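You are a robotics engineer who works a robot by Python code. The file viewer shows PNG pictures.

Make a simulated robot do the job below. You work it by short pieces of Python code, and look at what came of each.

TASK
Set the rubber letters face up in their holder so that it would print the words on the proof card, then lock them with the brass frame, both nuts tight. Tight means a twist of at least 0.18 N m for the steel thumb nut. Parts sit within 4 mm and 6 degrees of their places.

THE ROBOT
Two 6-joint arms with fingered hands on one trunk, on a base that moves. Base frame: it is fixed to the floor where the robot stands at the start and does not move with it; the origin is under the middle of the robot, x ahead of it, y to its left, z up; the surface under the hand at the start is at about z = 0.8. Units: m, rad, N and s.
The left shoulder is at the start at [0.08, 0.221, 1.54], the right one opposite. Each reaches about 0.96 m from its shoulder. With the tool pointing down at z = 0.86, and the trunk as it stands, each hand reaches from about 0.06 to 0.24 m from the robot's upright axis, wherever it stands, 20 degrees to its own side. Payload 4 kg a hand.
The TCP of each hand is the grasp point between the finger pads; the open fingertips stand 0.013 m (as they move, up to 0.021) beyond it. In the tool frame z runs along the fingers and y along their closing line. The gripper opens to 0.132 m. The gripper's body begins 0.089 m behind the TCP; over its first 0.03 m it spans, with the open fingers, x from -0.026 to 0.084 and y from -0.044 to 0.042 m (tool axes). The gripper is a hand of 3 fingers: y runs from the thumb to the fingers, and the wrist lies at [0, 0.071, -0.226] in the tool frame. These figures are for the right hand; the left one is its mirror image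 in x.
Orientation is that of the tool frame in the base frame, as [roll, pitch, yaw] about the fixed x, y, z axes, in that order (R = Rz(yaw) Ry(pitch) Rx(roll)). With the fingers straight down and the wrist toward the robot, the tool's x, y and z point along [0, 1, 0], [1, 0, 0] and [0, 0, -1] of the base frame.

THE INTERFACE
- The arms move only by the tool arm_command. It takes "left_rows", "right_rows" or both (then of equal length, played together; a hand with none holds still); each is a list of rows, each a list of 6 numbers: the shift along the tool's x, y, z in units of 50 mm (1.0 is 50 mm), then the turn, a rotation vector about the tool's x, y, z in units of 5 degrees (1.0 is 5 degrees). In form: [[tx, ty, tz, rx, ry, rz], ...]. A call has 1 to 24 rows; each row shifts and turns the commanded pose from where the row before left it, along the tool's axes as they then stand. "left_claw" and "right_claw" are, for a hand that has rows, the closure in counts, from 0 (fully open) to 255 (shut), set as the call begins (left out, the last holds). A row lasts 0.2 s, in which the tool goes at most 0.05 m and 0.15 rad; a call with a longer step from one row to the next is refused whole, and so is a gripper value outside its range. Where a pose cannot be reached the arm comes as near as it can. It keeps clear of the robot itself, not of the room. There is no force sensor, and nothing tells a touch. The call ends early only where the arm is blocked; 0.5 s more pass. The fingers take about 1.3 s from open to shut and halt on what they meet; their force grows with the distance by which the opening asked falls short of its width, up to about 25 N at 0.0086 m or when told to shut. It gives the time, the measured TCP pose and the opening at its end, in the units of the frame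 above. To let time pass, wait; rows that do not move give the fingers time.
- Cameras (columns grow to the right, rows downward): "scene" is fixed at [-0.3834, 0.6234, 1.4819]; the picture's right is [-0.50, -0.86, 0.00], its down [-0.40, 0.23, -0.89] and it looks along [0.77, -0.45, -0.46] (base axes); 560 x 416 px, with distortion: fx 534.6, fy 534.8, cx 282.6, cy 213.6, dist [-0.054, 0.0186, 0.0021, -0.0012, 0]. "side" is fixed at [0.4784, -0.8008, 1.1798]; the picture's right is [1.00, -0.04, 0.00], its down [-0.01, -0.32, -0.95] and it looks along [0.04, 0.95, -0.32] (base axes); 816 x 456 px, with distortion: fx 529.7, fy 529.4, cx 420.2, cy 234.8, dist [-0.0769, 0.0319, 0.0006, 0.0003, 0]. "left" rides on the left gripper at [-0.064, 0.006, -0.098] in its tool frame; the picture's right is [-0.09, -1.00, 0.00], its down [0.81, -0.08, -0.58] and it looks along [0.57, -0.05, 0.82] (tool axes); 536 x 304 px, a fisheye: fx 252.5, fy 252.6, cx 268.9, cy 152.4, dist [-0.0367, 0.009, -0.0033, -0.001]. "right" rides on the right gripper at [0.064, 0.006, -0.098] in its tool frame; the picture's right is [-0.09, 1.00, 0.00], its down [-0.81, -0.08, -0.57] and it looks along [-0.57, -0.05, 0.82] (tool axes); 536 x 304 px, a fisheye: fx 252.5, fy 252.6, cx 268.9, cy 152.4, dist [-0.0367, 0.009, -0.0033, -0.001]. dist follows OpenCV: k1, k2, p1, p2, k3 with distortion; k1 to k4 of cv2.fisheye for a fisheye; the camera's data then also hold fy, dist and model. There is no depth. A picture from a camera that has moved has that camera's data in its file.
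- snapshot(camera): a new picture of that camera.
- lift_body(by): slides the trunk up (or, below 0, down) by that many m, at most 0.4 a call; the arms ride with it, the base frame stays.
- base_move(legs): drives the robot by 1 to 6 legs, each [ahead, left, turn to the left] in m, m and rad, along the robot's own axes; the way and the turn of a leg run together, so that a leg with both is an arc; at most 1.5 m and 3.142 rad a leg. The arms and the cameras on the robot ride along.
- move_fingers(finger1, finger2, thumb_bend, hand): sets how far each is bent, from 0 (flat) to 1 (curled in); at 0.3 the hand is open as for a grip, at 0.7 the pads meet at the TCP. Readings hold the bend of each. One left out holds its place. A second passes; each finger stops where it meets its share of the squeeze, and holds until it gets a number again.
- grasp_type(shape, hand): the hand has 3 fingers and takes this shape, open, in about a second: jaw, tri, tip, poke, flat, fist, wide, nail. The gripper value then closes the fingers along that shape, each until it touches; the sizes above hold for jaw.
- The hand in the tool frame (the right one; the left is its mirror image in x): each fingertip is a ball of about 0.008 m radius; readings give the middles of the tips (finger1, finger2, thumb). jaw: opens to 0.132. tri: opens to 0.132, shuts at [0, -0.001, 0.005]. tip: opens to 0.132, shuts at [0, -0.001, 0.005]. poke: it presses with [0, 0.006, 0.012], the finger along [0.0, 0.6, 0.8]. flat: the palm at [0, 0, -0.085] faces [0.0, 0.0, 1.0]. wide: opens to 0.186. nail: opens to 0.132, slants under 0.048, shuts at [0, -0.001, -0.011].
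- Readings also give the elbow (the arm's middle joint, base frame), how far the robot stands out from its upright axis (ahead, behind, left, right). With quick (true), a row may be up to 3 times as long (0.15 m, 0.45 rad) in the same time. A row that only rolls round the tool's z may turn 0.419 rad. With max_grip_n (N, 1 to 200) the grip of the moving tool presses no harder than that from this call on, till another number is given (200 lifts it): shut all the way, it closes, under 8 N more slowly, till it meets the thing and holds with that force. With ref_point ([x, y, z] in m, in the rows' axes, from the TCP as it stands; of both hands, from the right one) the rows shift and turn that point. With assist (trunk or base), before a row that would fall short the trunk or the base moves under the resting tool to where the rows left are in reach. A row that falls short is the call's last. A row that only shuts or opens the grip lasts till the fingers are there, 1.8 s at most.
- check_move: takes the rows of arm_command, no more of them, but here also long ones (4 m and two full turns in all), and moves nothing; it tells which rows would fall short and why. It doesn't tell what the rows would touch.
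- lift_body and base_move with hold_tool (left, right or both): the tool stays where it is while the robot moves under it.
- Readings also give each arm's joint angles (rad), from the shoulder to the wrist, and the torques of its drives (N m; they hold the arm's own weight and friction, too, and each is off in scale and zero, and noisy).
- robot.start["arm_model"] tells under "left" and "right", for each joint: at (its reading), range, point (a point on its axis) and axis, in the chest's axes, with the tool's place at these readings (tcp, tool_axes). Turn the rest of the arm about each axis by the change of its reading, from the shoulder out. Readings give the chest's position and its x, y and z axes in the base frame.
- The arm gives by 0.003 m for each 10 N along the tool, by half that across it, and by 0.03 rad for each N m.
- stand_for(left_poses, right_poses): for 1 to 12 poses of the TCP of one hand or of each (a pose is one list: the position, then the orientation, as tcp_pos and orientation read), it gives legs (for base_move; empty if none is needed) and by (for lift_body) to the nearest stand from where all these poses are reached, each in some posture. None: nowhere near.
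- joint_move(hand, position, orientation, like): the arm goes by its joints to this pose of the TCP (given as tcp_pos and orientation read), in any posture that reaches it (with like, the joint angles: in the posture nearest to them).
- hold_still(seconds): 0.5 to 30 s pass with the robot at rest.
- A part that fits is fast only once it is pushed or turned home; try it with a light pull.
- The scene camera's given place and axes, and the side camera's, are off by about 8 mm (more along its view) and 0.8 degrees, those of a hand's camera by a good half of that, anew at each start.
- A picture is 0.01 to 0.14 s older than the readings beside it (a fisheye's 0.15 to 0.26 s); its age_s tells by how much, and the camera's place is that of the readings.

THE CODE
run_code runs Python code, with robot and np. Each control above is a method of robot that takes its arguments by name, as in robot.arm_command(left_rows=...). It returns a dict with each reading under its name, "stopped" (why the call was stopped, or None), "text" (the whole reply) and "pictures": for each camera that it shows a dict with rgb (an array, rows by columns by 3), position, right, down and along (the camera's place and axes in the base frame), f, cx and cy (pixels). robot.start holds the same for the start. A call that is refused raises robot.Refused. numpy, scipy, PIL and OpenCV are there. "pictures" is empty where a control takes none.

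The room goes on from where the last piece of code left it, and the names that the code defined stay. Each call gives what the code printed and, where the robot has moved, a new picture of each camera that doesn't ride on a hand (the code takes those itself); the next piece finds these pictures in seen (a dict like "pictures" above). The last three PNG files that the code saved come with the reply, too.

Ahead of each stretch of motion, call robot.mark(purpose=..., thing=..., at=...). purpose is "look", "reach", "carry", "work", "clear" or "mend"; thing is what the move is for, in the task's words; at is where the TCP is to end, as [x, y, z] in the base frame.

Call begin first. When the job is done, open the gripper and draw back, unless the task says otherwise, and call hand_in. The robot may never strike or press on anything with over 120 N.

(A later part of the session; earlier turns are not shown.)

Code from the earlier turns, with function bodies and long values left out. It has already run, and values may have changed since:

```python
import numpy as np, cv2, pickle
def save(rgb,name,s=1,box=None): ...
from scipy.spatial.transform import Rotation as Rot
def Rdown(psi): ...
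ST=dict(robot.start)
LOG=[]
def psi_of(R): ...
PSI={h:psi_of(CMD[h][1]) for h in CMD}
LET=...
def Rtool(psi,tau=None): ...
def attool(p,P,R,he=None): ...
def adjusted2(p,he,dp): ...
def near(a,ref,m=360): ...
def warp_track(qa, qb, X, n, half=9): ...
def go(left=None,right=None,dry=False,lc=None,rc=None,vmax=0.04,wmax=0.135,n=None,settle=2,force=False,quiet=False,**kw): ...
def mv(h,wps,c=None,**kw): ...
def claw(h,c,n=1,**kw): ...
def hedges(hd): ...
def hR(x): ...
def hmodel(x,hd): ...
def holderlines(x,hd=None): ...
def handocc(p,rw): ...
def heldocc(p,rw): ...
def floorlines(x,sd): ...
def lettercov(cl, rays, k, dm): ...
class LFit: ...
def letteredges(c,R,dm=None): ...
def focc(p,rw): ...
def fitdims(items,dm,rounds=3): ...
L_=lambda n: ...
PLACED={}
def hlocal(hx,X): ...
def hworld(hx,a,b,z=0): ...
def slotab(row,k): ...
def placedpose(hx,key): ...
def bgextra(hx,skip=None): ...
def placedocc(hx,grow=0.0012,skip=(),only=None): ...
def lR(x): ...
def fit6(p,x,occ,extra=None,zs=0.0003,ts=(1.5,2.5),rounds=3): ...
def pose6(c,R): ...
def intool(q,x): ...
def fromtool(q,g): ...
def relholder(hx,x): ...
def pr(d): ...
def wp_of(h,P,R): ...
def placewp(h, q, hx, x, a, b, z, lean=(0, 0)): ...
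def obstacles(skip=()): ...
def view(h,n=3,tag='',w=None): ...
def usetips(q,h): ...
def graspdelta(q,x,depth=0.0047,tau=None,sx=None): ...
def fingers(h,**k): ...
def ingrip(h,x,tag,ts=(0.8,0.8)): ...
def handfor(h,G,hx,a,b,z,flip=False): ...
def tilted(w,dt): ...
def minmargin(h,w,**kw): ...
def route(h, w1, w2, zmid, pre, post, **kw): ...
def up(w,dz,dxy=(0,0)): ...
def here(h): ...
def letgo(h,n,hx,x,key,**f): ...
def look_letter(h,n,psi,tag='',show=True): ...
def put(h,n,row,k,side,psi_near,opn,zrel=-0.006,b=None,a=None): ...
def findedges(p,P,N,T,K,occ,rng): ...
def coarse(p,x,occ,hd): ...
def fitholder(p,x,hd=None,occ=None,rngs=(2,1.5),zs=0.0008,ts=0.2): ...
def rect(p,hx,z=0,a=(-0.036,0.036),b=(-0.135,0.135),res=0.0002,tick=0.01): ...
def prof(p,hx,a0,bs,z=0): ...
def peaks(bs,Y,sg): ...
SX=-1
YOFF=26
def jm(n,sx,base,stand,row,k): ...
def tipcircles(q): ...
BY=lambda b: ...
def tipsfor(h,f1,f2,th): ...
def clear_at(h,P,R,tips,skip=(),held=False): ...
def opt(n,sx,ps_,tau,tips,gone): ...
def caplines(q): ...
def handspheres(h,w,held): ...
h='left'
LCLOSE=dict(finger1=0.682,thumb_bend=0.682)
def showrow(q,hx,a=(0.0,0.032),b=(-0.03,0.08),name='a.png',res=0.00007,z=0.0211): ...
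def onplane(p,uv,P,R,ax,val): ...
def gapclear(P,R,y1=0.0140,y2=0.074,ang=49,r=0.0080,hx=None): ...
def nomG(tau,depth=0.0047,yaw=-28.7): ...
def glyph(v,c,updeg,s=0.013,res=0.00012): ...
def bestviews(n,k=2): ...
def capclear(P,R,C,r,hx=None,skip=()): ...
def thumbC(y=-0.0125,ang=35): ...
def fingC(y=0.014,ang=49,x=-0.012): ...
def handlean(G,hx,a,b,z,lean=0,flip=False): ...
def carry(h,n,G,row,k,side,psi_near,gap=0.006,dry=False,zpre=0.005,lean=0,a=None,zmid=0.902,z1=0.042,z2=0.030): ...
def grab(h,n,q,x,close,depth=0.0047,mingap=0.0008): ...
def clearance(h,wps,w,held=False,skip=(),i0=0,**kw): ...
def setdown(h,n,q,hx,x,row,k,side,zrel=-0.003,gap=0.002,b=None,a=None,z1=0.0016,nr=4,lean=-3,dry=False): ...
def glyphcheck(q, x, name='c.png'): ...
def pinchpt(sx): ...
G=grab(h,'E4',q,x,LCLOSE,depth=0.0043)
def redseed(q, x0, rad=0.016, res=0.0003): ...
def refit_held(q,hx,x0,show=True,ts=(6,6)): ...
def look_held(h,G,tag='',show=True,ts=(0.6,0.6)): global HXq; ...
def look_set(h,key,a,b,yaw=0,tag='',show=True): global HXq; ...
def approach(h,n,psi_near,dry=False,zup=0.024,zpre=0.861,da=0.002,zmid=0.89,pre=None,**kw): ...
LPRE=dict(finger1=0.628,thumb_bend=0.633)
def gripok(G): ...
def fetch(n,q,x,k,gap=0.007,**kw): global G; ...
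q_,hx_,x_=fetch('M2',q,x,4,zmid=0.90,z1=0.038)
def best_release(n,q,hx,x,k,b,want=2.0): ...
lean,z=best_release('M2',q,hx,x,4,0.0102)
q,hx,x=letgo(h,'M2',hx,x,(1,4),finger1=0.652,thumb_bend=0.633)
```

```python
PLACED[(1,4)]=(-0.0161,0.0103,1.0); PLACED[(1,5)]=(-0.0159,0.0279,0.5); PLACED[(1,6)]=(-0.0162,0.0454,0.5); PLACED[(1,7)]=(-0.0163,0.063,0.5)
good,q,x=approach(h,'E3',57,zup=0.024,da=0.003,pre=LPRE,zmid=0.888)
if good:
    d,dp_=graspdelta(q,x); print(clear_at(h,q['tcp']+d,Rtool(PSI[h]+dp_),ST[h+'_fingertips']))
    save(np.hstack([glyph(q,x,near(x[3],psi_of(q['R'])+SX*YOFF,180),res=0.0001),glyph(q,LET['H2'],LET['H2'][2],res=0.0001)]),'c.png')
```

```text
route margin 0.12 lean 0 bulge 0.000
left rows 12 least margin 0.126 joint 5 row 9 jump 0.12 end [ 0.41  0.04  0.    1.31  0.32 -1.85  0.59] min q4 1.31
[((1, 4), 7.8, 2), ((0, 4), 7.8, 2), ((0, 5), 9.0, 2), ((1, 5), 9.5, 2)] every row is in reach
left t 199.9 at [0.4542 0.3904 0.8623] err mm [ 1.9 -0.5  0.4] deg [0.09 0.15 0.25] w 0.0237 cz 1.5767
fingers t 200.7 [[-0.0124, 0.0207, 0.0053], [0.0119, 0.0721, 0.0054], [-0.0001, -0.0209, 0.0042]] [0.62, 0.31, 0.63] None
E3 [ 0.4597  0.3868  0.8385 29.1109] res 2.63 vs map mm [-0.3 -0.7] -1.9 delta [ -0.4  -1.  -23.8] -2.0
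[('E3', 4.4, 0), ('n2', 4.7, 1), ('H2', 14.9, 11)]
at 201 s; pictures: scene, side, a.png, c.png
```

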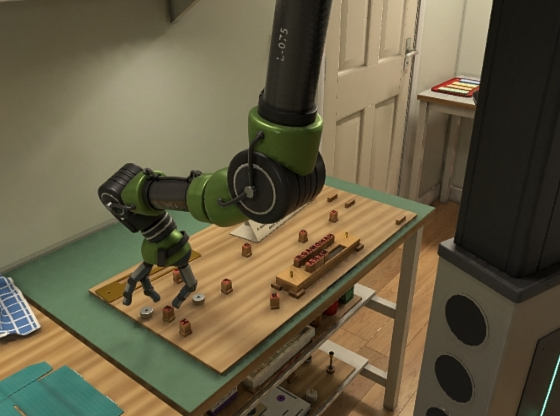

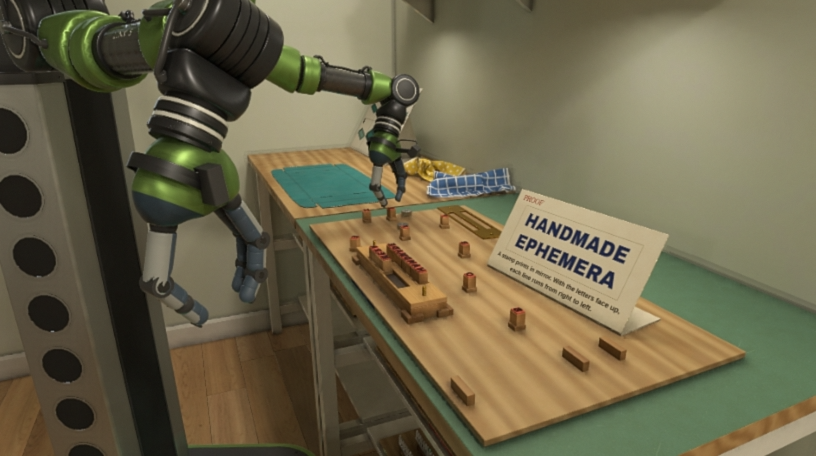

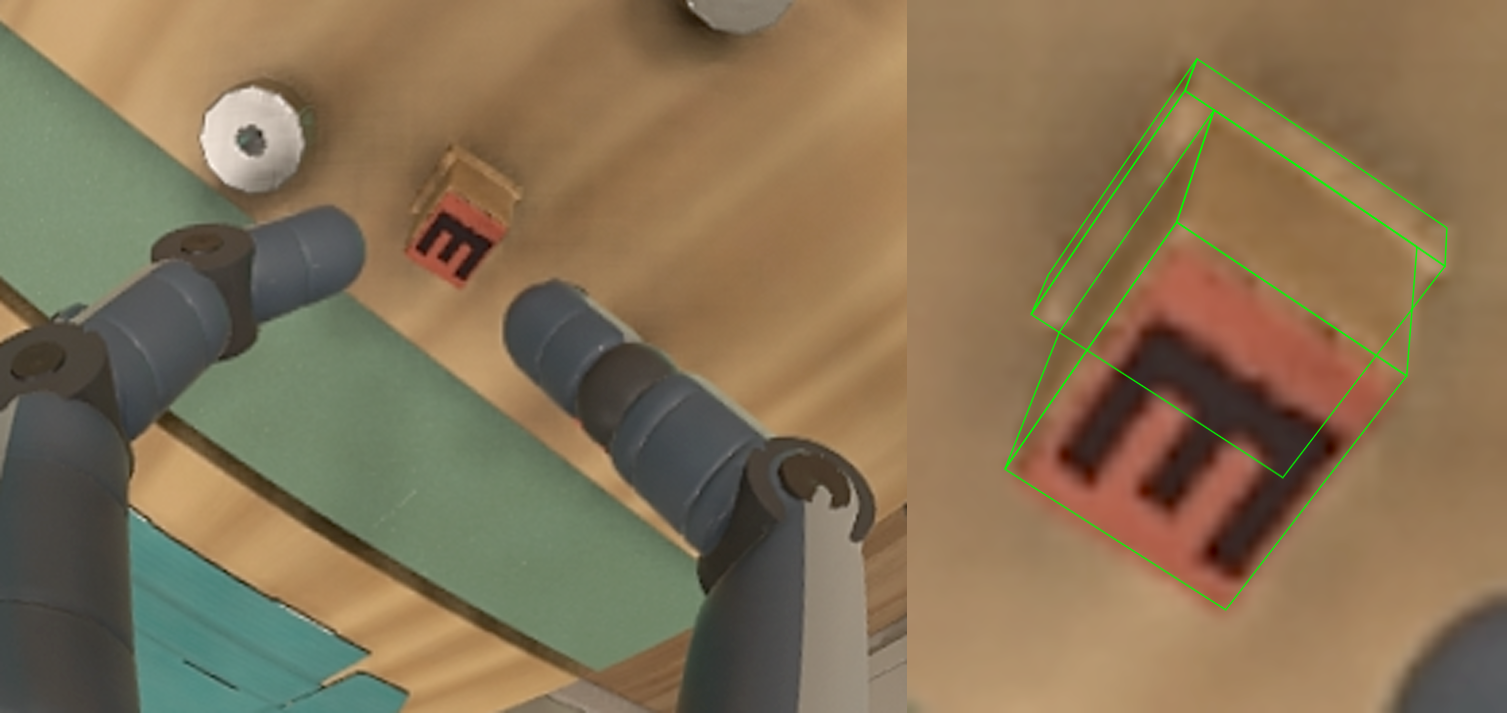

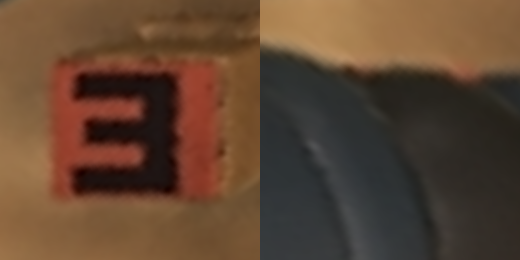

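```python
def fetch(n,q,x,k,gap=0.007,**kw):
    global G
    G=grab(h,n,q,x,LCLOSE,depth=0.0047); ok=gripok(G); print(ok)
    if not ok[0]: return None,None,None
    carry(h,n,G,1,k,-1,50,gap=gap,lean=-2,a=-0.0165,**kw)
    if n in LET: return None,None,None
    q,hx,x=look_held(h,G,'place'+n); print((intool(q,x)[0]*1000).round(2),ST['left_fingertips']); return q,hx,x
def heldok(q,hx,x):
    d=relholder(hx,x); d0=relholder(hx,fromtool(q,G))
    return q['e']<3.15 and np.abs(d['foot']-d0['foot']).max()<0.0016 and abs(d['yaw']-d0['yaw'])<4
q_,hx_,x_=fetch('E3',q,x,3,zmid=0.90,z1=0.038); ok=False
if q_ is not None:
    q,hx,x=q_,hx_,x_
    if heldok(q,hx,x):
        lean,z=best_release('E3',q,hx,x,3,-0.0074)
        ok,q,hx,x=setdown(h,'E3',q,hx,x,1,3,-1,z,gap=0.003,b=-0.0074,a=-0.0161,lean=lean,z1=0.002,nr=5)
```

```text
gaps finger, thumb 5.5 6.3
[('n2', 12.2, 0), ('n2', 4.7, 1)]
left t 201.8 at [0.4531 0.3882 0.8389] err mm [ 1.3 -1.8  0.8] deg [0.08 0.43 0.13] w 0.0283 cz 1.5767
before closing [0.2 0.7 0.6] 0.8393 2.67
fingers t 203.2 [[-0.0119, 0.0125, 0.0061], [0.0119, 0.0721, 0.0054], [0.0002, -0.0135, 0.0054]] [0.67, 0.31, 0.69] None
grip [-5.35  1.32  0.24] yaw in hand -26.9 lean [-0.9 -0. ] 2.59
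(np.True_, np.float64(-26.99542782563523))
route margin 0.10 lean 0 bulge 0.000
left rows 13 least margin 0.104 joint 5 row 1 jump 0.11 end [-0.63  0.17  0.    1.18  0.56 -1.44  1.37] min q4 1.18
[('holder', 4.9, 59), ((0, 3), 6.6, 59), ((0, 2), 6.8, 59), ((1, 4), 8.9, 59)] every row is in reach
left t 206.6 at [ 0.4581 -0.0006  0.87  ] err mm [ 3.  -0.8 -0.8] deg [ 0.15 -0.02  0.25] w 0.0126 cz 1.5768
holder [ 0.4714  0.0178  0.8385 21.4237 -0.0295  0.0092] 47 0.13
pred {'top': [-16.38, -16.43, 32.14], 'foot': [-15.38, -16.38, 4.06], 'yaw': 0.1, 'lean': [-2.0, -0.1]}
fit  {'top': [-15.96, -15.86, 32.27], 'foot': [-15.08, -15.94, 4.18], 'yaw': -1.1, 'lean': [-1.8, 0.2]} 2.97
[-5.03  1.96  0.2 ] [[-0.0119, 0.0125, 0.0061], [0.0119, 0.0721, 0.0054], [0.0001, -0.0128, 0.0029]]
release lean -2 z -0.0035 clear 2.2
clearance thumb, finger, idle (5.1, 2.5, 8.1)
left t 208.3 at [0.4535 0.0051 0.8634] err mm [ 2.6 -2.5  0.3] deg [-0.05  0.28 -0.04] w 0.0126 cz 1.5768
holder [ 0.4715  0.0179  0.8393 21.3155 -0.034   0.0272] 44 0.18
pred {'top': [-17.27, -8.15, 23.92], 'foot': [-16.37, -8.17, -4.17], 'yaw': -0.0, 'lean': [-1.8, 0.0]}
fit  {'top': [-17.45, -7.91, 24.14], 'foot': [-16.4, -8.29, -3.93], 'yaw': 0.0, 'lean': [-2.1, 0.8]} 2.94
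target -16.1 -7.4 OK
at 208 s; pictures: scene, side, b.png, a.png
```

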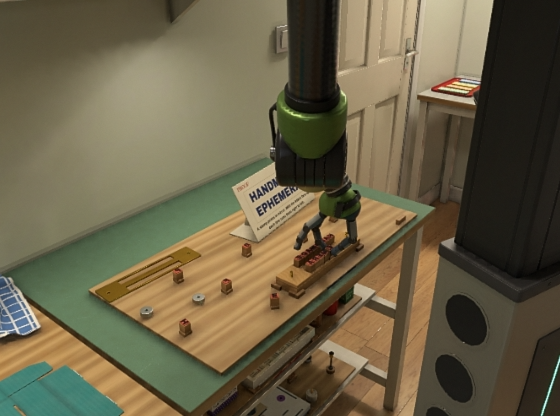

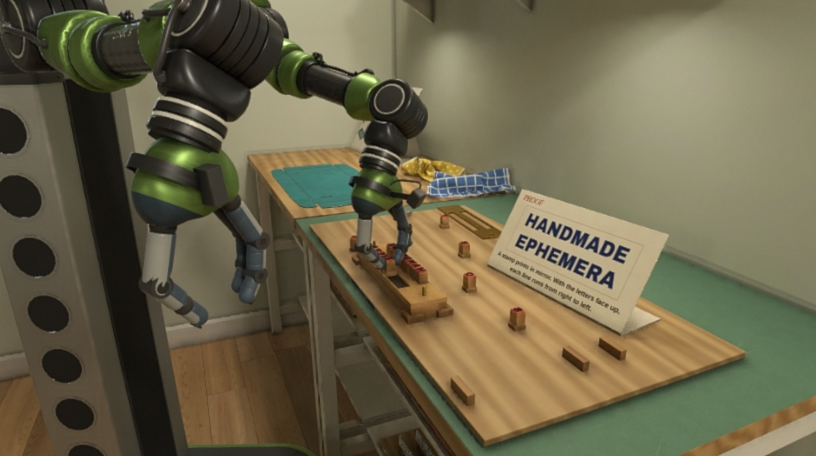

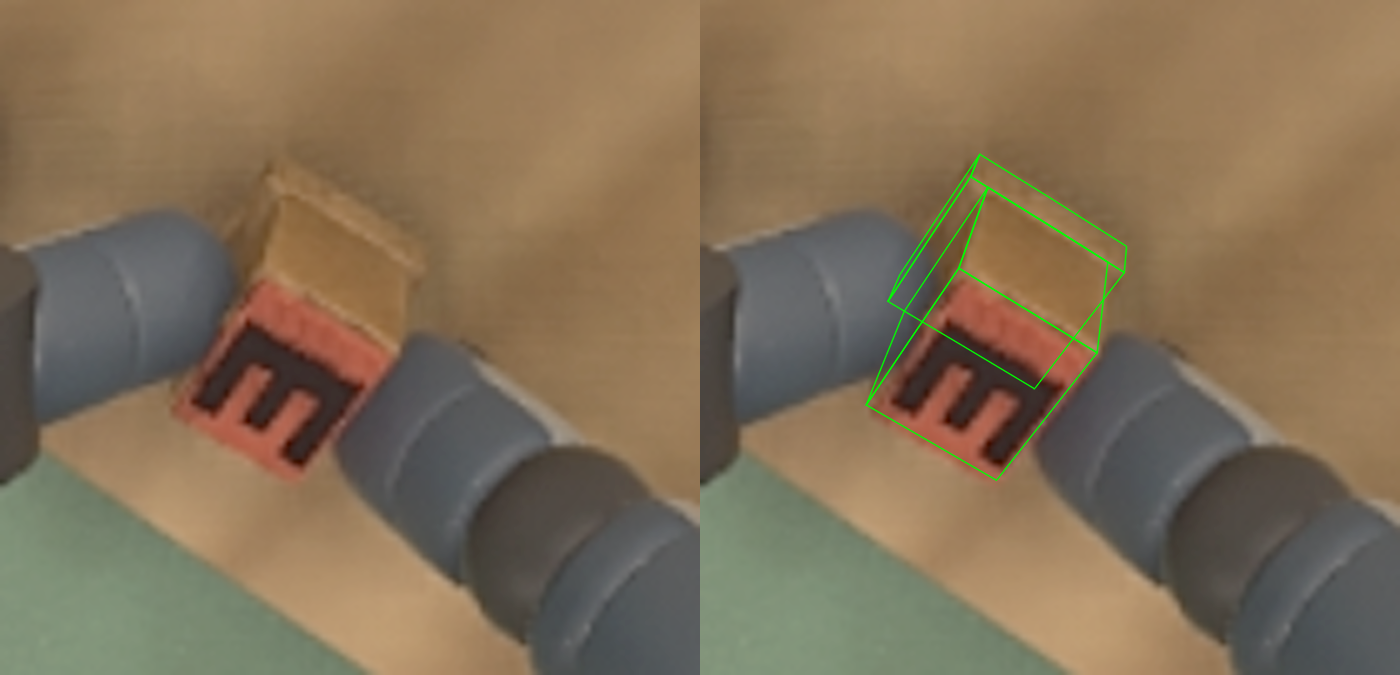

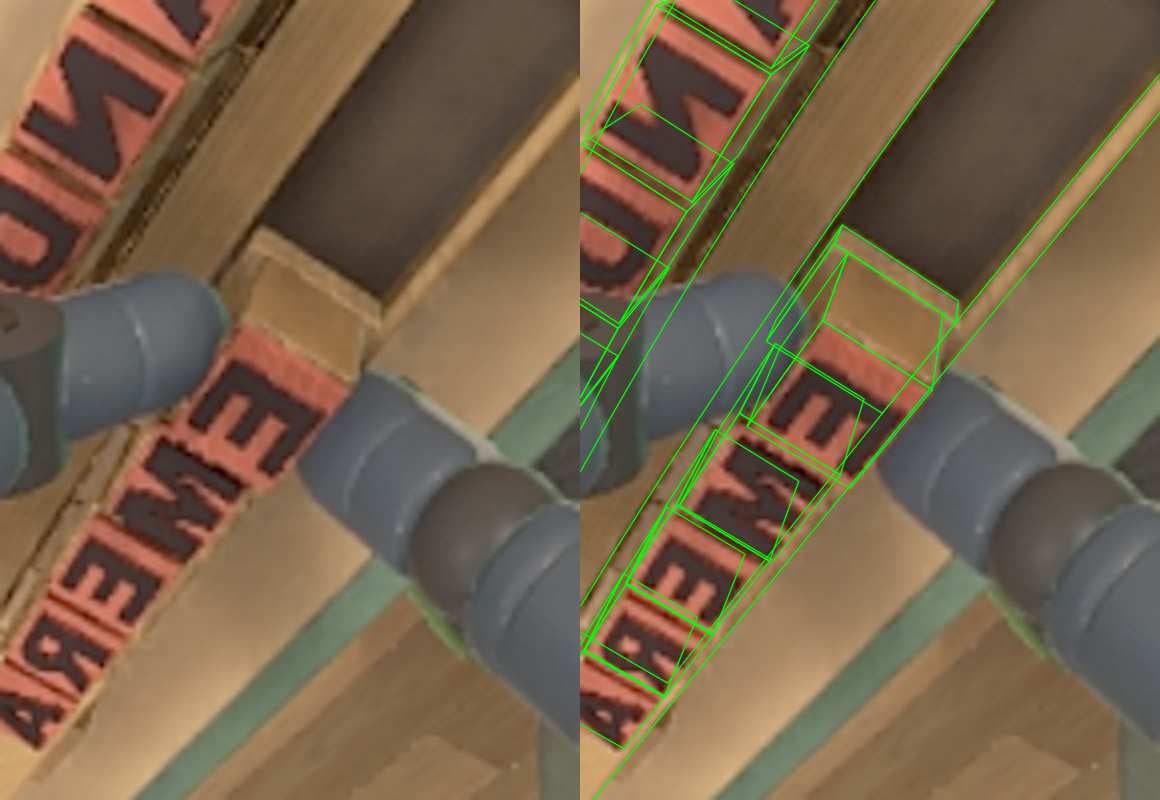

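```python
q,hx,x=letgo(h,'E3',hx,x,(1,3),finger1=0.654,thumb_bend=0.633)
views=[p['view'] if 'view' in p else attool(p,p['tcp'],p['R']) for p in LOG if p['cam'] in('left','right') and 'tcp' in p]
vs=bestviews('H2',6); row=[np.ascontiguousarray(glyph(v,LET['H2'],LET['H2'][2],res=0.0001)) for v in vs]
for im,v in zip(row,vs): cv2.putText(im,v['tag'],(3,14),0,0.5,(0,255,0),1)
save(np.hstack(row),'a.png'); print([v['tag'] for v in views if 'H' in v['tag']])
```

```text
fingers t 209.3 [[-0.0123, 0.0162, 0.0059], [0.0119, 0.0721, 0.0054], [0.0002, -0.0198, 0.0036]] [0.65, 0.31, 0.63] None
set (1, 3) {'top': [-15.38, -9.81, 23.05], 'foot': [-15.37, -10.21, -5.04], 'yaw': 1.5, 'lean': [-0.0, 0.8]} 3.06
['preH1', 'preH1b', 'preH', 'atH', 'atH2', 'atH3', 'gripH', 'placeH', 'mouthH', 'inH', 'setH']
at 209 s; pictures: scene, side, b.png, a.png
```

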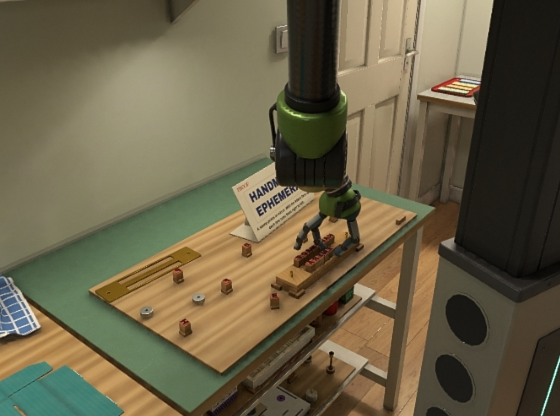

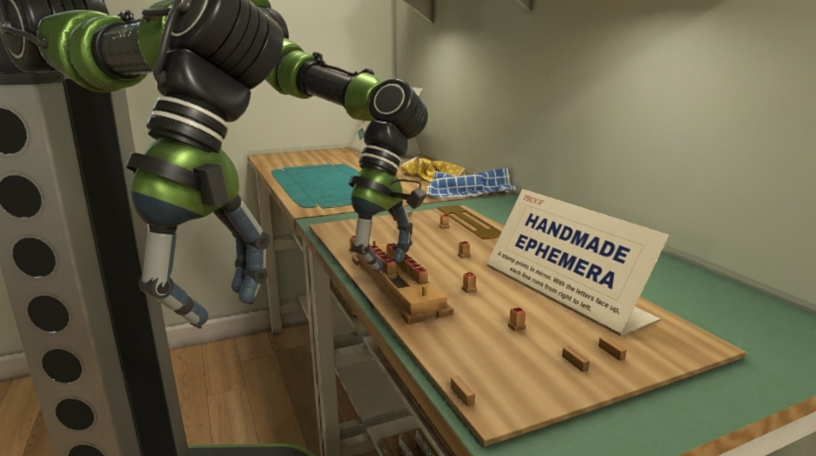

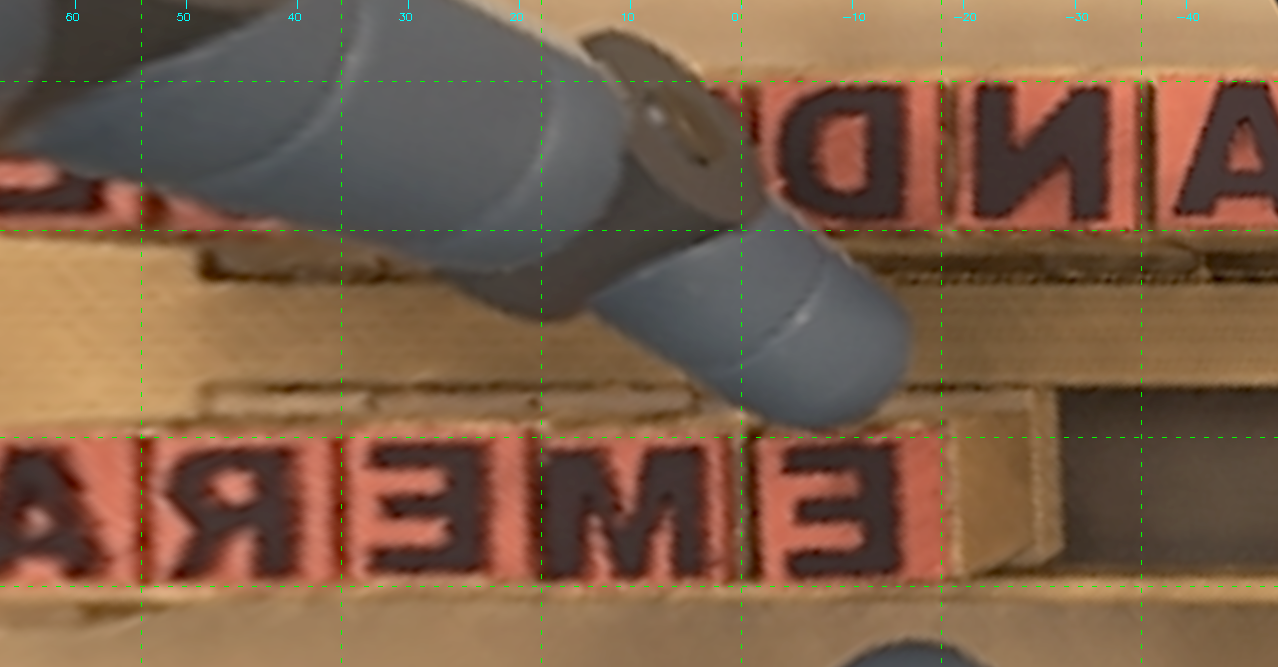

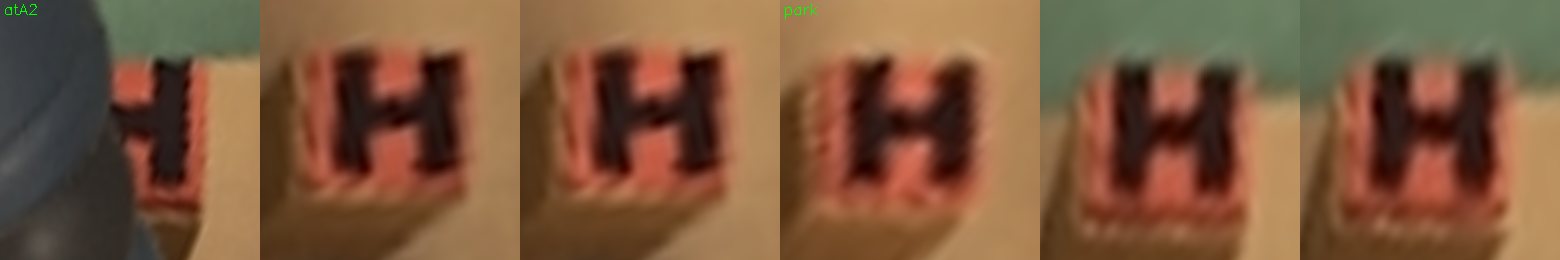

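```python
PLACED[(1,3)]=(-0.0158,-0.0092,1.0)
good,q,x=approach(h,'H2',134,zup=0.024,da=0.003,pre=LPRE,zmid=0.888)
```

```text
route margin 0.46 lean 0 bulge 0.000
left rows 14 least margin 0.530 joint 5 row 1 jump 0.12 end [ 0.5  -0.26  0.    1.61  0.61 -1.24  1.66] min q4 1.25
[((1, 3), 9.7, 2), ((0, 3), 10.5, 2), ((1, 5), 11.6, 9), ((1, 4), 11.6, 8)] every row is in reach
left t 212.7 at [0.3978 0.3701 0.8597] err mm [ 0.5 -0.6 -1.1] deg [ 0.12  0.11 -0.13] w 0.0229 cz 1.5778
fingers t 213.6 [[-0.0116, 0.0211, 0.0051], [0.0119, 0.0721, 0.0054], [0.0002, -0.0198, 0.0036]] [0.62, 0.31, 0.63] None
H2 [  0.4029   0.3728   0.8385 107.3441] res 2.75 vs map mm [-0.2 -1.1] -0.7 delta [  0.5  -1.9 -22.5] -0.6
at 214 s; pictures: scene, side, a.png, c.png
```

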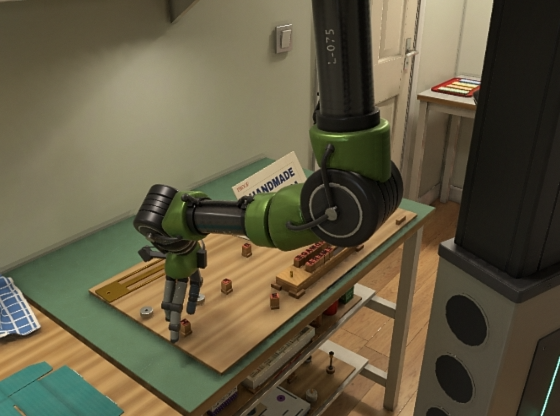

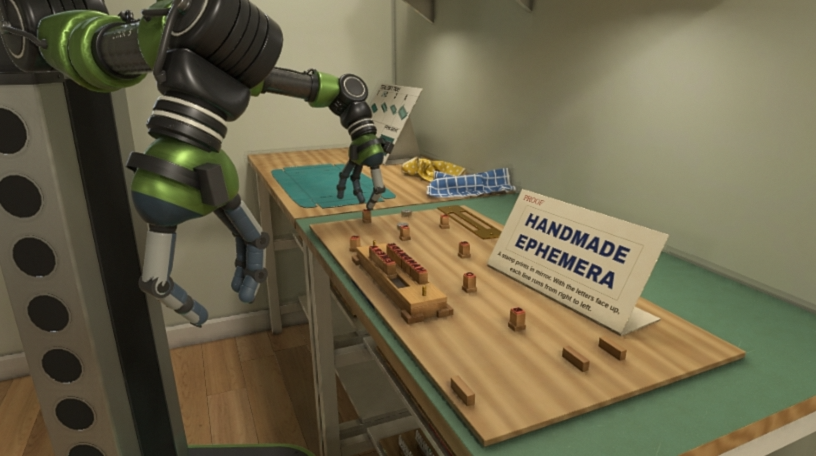

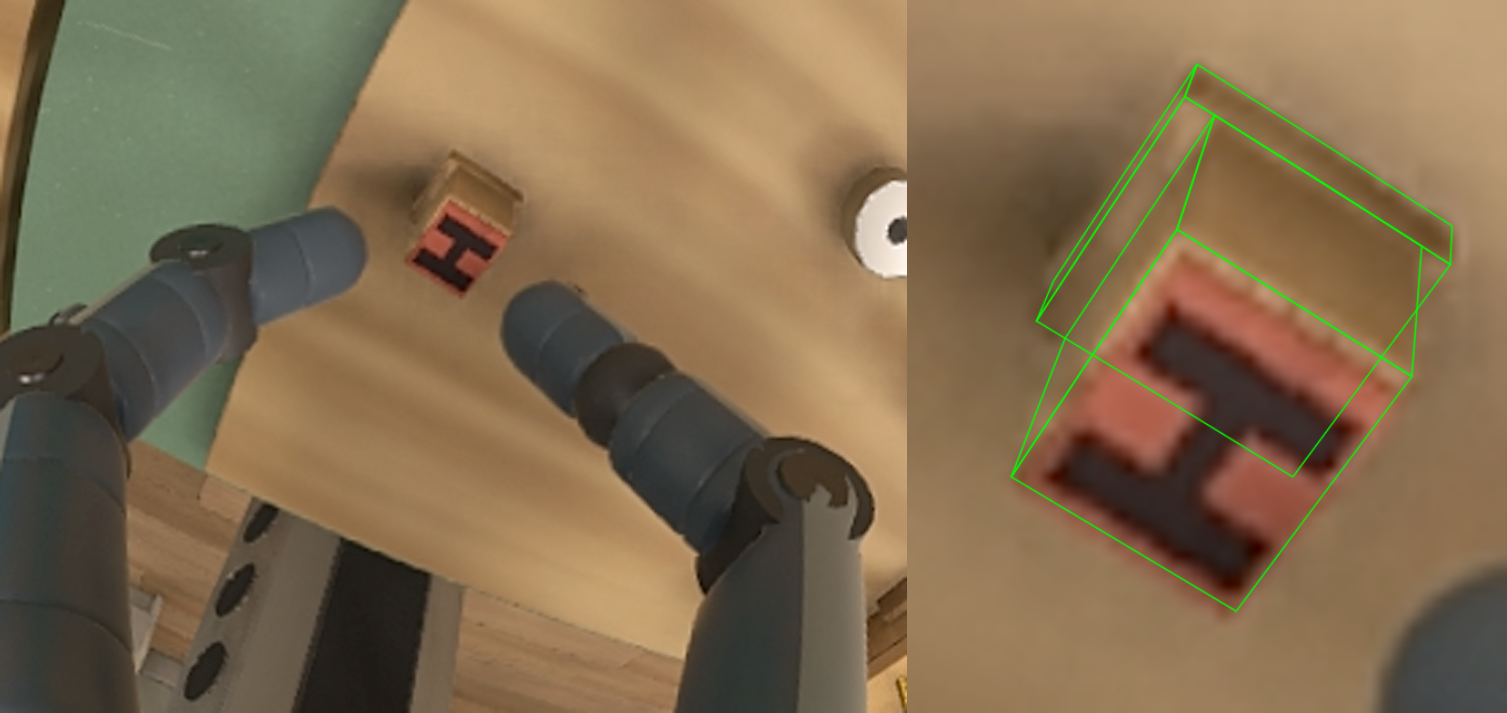

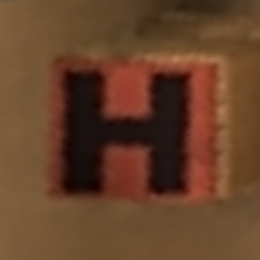

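```python
def do_place(n,k,b,**kw):
    global q,hx,x
    q_,hx_,x_=fetch(n,q,x,k,**kw)
    if q_ is None: return False
    q,hx,x=q_,hx_,x_
    if not heldok(q,hx,x): print('held pose doubtful'); return False
    lean,z=best_release(n,q,hx,x,k,b)
    ok,q,hx,x=setdown(h,n,q,hx,x,1,k,-1,z,gap=0.0035,b=b,a=-0.0161,lean=lean,z1=0.002,nr=5); return ok
ok=do_place('H2',2,-0.0252,zmid=0.90,z1=0.038)
if ok: q,hx,x=letgo(h,'H2',hx,x,(1,2),finger1=0.655,thumb_bend=0.633)
```

```text
gaps finger, thumb 5.5 5.4
[('n1', 45.3, 12), ('n1', 36.8, 12)]
left t 214.8 at [0.4007 0.3675 0.8383] err mm [ 2.8 -1.3  0.1] deg [ 0.08  0.24 -0.06] w 0.0279 cz 1.5778
before closing [0.3 0.6 0.3] 0.8387 2.76
fingers t 216.1 [[-0.0123, 0.0128, 0.005], [0.0119, 0.0721, 0.0054], [0.0007, -0.0143, 0.0052]] [0.67, 0.31, 0.68] None
grip [-4.98  0.88  0.22] yaw in hand -27.8 lean [-1.8 -2.4] 3.07
(np.True_, np.float64(-27.759682241519542))
route margin 0.39 lean 0 bulge 0.000
left rows 14 least margin 0.502 joint 5 row 11 jump 0.13 end [-0.63  0.24  0.    1.08  0.59 -1.44  1.38] min q4 1.08
[('holder', 4.9, 59), ((0, 2), 6.3, 59), ((0, 1), 6.7, 59), ((1, 3), 7.4, 59)] every row is in reach
left t 219.8 at [ 0.4631 -0.0184  0.8716] err mm [ 2.  -1.9  0.1] deg [ 0.23 -0.06 -0.16] w 0.013 cz 1.5771
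holder [ 0.4726  0.0185  0.8381 21.3152  0.0623 -0.0113] 51 0.14
pred {'top': [-18.83, -34.77, 33.27], 'foot': [-17.82, -34.75, 5.18], 'yaw': 0.1, 'lean': [-2.1, -0.0]}
fit  {'top': [-18.05, -34.75, 33.3], 'foot': [-16.8, -34.74, 5.23], 'yaw': -1.8, 'lean': [-2.5, -0.0]} 2.9
[-5.33  1.58  0.26] [[-0.0116, 0.0128, 0.0054], [0.0119, 0.0721, 0.0054], [0.0006, -0.0127, 0.0042]]
release lean -3 z -0.003 clear 2.3
clearance thumb, finger, idle (4.2, 2.3, 6.2)
left t 221.4 at [ 0.4602 -0.0092  0.8633] err mm [ 2.2 -1.6  0.1] deg [-0.09  0.1   0.02] w 0.013 cz 1.5771
holder [ 0.4722  0.0176  0.8388 21.5164  0.0882  0.0117] 39 0.15
pred {'top': [-17.01, -24.39, 24.33], 'foot': [-15.59, -24.47, -3.73], 'yaw': -0.1, 'lean': [-2.9, 0.2]}
fit  {'top': [-17.1, -24.61, 24.53], 'foot': [-15.68, -24.83, -3.54], 'yaw': 0.0, 'lean': [-2.9, 0.4]} 2.96
target -16.1 -25.2 OK
fingers t 222.3 [[-0.0121, 0.016, 0.0061], [0.0119, 0.0721, 0.0054], [-0.0005, -0.0212, 0.0048]] [0.65, 0.31, 0.63] None
set (1, 2) {'top': [-15.16, -26.18, 21.78], 'foot': [-15.22, -26.12, -6.32], 'yaw': -0.6, 'lean': [0.1, -0.1]} 2.86
at 222 s; pictures: scene, side, a.png, b.png
```

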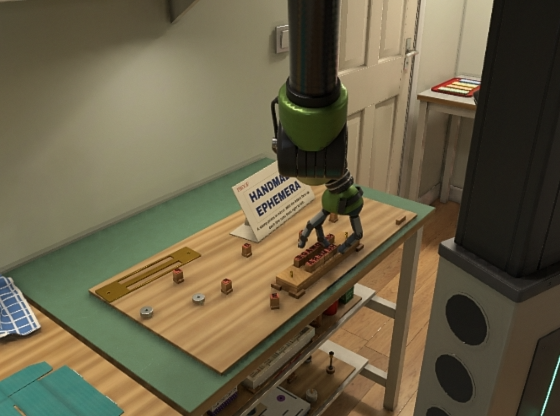

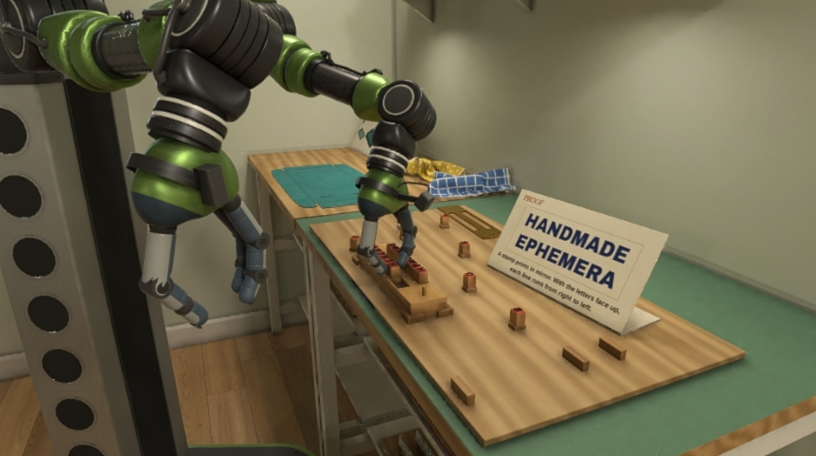

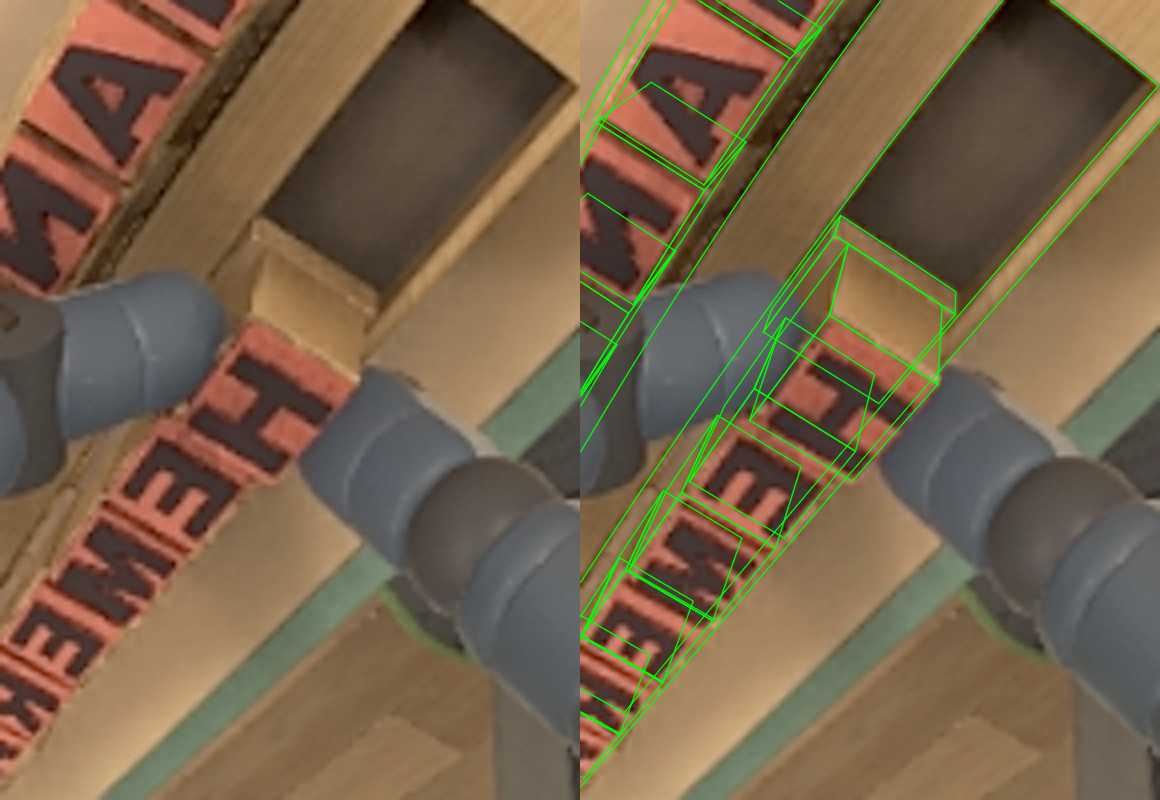

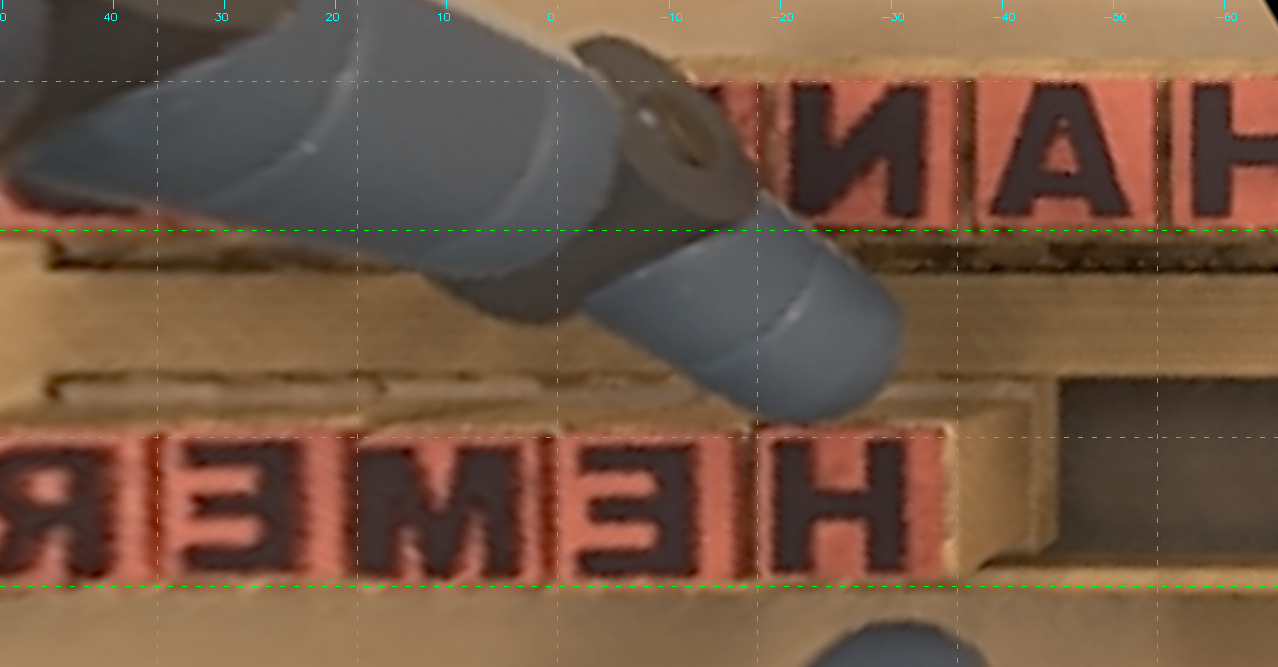

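```python
PLACED[(1,3)]=(-0.0157,-0.0079,1.0)
good,q,x=approach(h,'P',39,zup=0.024,da=0.003,pre=LPRE,zmid=0.888)
```

```text
route margin 0.18 lean 0 bulge 0.000
left rows 12 least margin 0.184 joint 5 row 8 jump 0.11 end [ 0.16  0.37  0.    0.86  0.28 -1.76  0.49] min q4 0.86
[((0, 2), 7.3, 2), ((0, 3), 8.3, 2), ((1, 2), 8.5, 2), ((1, 3), 9.9, 2)] every row is in reach
left t 225.3 at [0.5718 0.3267 0.8614] err mm [ 0.3 -1.6  0.5] deg [ 0.2   0.02 -0.08] w 0.0227 cz 1.576
fingers t 226.1 [[-0.0125, 0.0211, 0.0056], [0.0119, 0.0721, 0.0054], [0.0003, -0.0198, 0.0043]] [0.62, 0.31, 0.63] None
P [ 0.5773  0.3231  0.8385 11.1161] res 2.92 vs map mm [-1.4  0.3] -1.9 delta [ -0.4   0.5 -23.3] -1.8
at 226 s; pictures: scene, side, a.png, c.png
```

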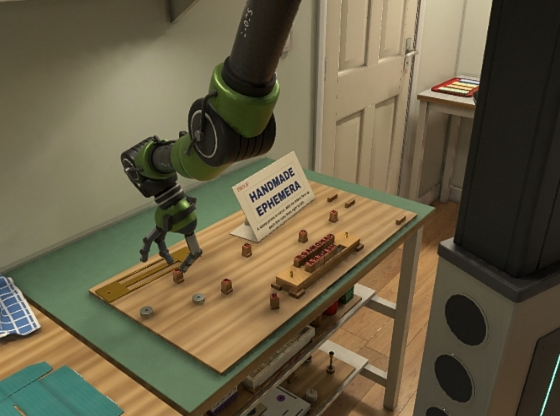

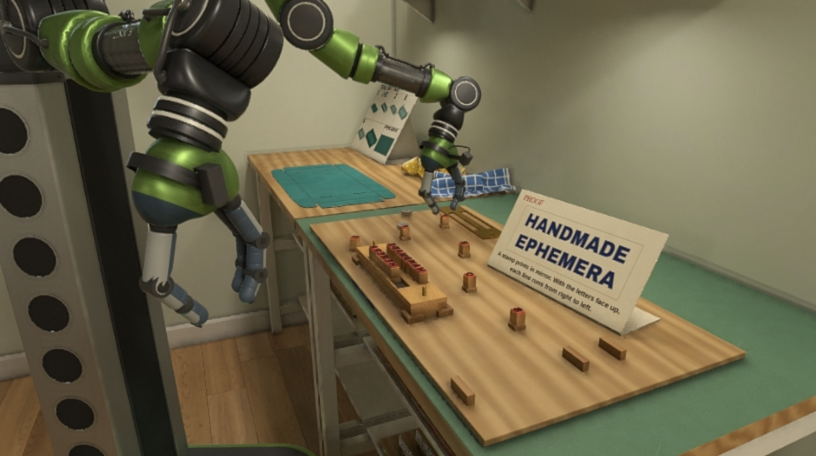

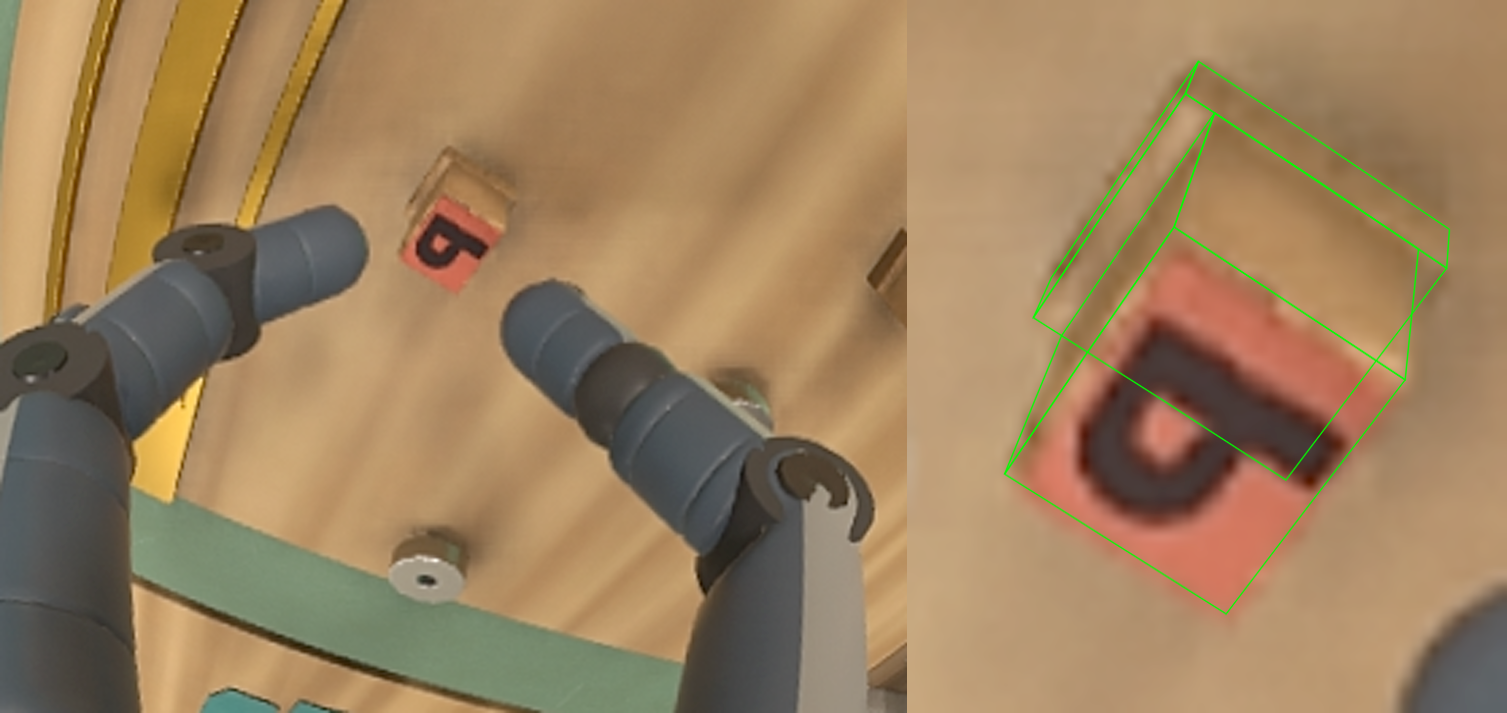

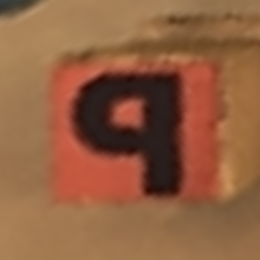

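```python
ok=do_place('P',1,-0.0428,zmid=0.90,z1=0.038)
if ok: q,hx,x=letgo(h,'P',hx,x,(1,1),finger1=0.655,thumb_bend=0.633)
```

```text
gaps finger, thumb 5.9 5.5
[('n1', 42.1, 12), ('n1', 32.6, 12)]
left t 227.3 at [0.5734 0.3271 0.8379] err mm [ 2.3 -1.7  0.3] deg [0.29 0.09 0.05] w 0.0279 cz 1.576
before closing [-0.7 -0.5 -0. ] 0.84 2.82
fingers t 228.6 [[-0.0125, 0.0125, 0.0058], [0.0119, 0.0721, 0.0054], [-0.0002, -0.0139, 0.0051]] [0.67, 0.31, 0.68] None
grip [-5.85  0.51 -0.9 ] yaw in hand -27.0 lean [-0.4 -1.4] 2.84
(np.True_, np.float64(-27.10200409478874))
route margin 0.15 lean 0 bulge 0.000
left rows 13 least margin 0.153 joint 5 row 3 jump 0.17 end [-0.66  0.27  0.    1.05  0.59 -1.4   1.37] min q4 0.83
[('holder', 4.9, 59), ((0, 1), 5.8, 59), ((0, 0), 5.9, 59), ((1, 2), 8.5, 59)] every row is in reach
left t 231.9 at [ 0.4699 -0.0329  0.8691] err mm [ 2.1 -0.7 -1.2] deg [ 0.35  0.3  -0.14] w 0.0129 cz 1.5771
holder [ 0.4715  0.0187  0.838  21.4509  0.1042  0.0048] 33 0.1
pred {'top': [-17.54, -52.75, 32.74], 'foot': [-16.59, -52.7, 4.66], 'yaw': -0.1, 'lean': [-1.9, -0.1]}
fit  {'top': [-17.14, -52.98, 33.22], 'foot': [-15.85, -53.01, 5.15], 'yaw': -1.2, 'lean': [-2.6, 0.1]} 2.93
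[-6.23  0.82 -1.35] [[-0.0125, 0.0125, 0.0058], [0.0119, 0.0721, 0.0054], [-0.0009, -0.0122, 0.0035]]
release lean -4 z -0.0026 clear 2.6
clearance thumb, finger, idle (3.4, 2.6, 6.8)
left t 233.6 at [ 0.4648 -0.0247  0.8606] err mm [ 1.6 -1.5 -1.9] deg [ 0.17  0.02 -0.11] w 0.0129 cz 1.5771
holder [ 0.4711  0.019   0.8379 21.5274  0.0687 -0.007 ] 32 0.08
pred {'top': [-18.09, -43.35, 24.85], 'foot': [-16.09, -43.4, -3.18], 'yaw': -0.1, 'lean': [-4.1, 0.1]}
fit  {'top': [-18.03, -43.56, 25.37], 'foot': [-16.06, -43.62, -2.66], 'yaw': -0.2, 'lean': [-4.0, 0.1]} 2.96
target -16.1 -42.8 OK
fingers t 234.5 [[-0.012, 0.016, 0.0052], [0.0119, 0.0721, 0.0054], [0.0003, -0.0207, 0.0035]] [0.65, 0.31, 0.63] None
set (1, 1) {'top': [-16.86, -44.55, 21.98], 'foot': [-16.46, -44.72, -6.11], 'yaw': 0.1, 'lean': [-0.8, 0.4]} 3.19
at 235 s; pictures: scene, side, a.png, b.png
```

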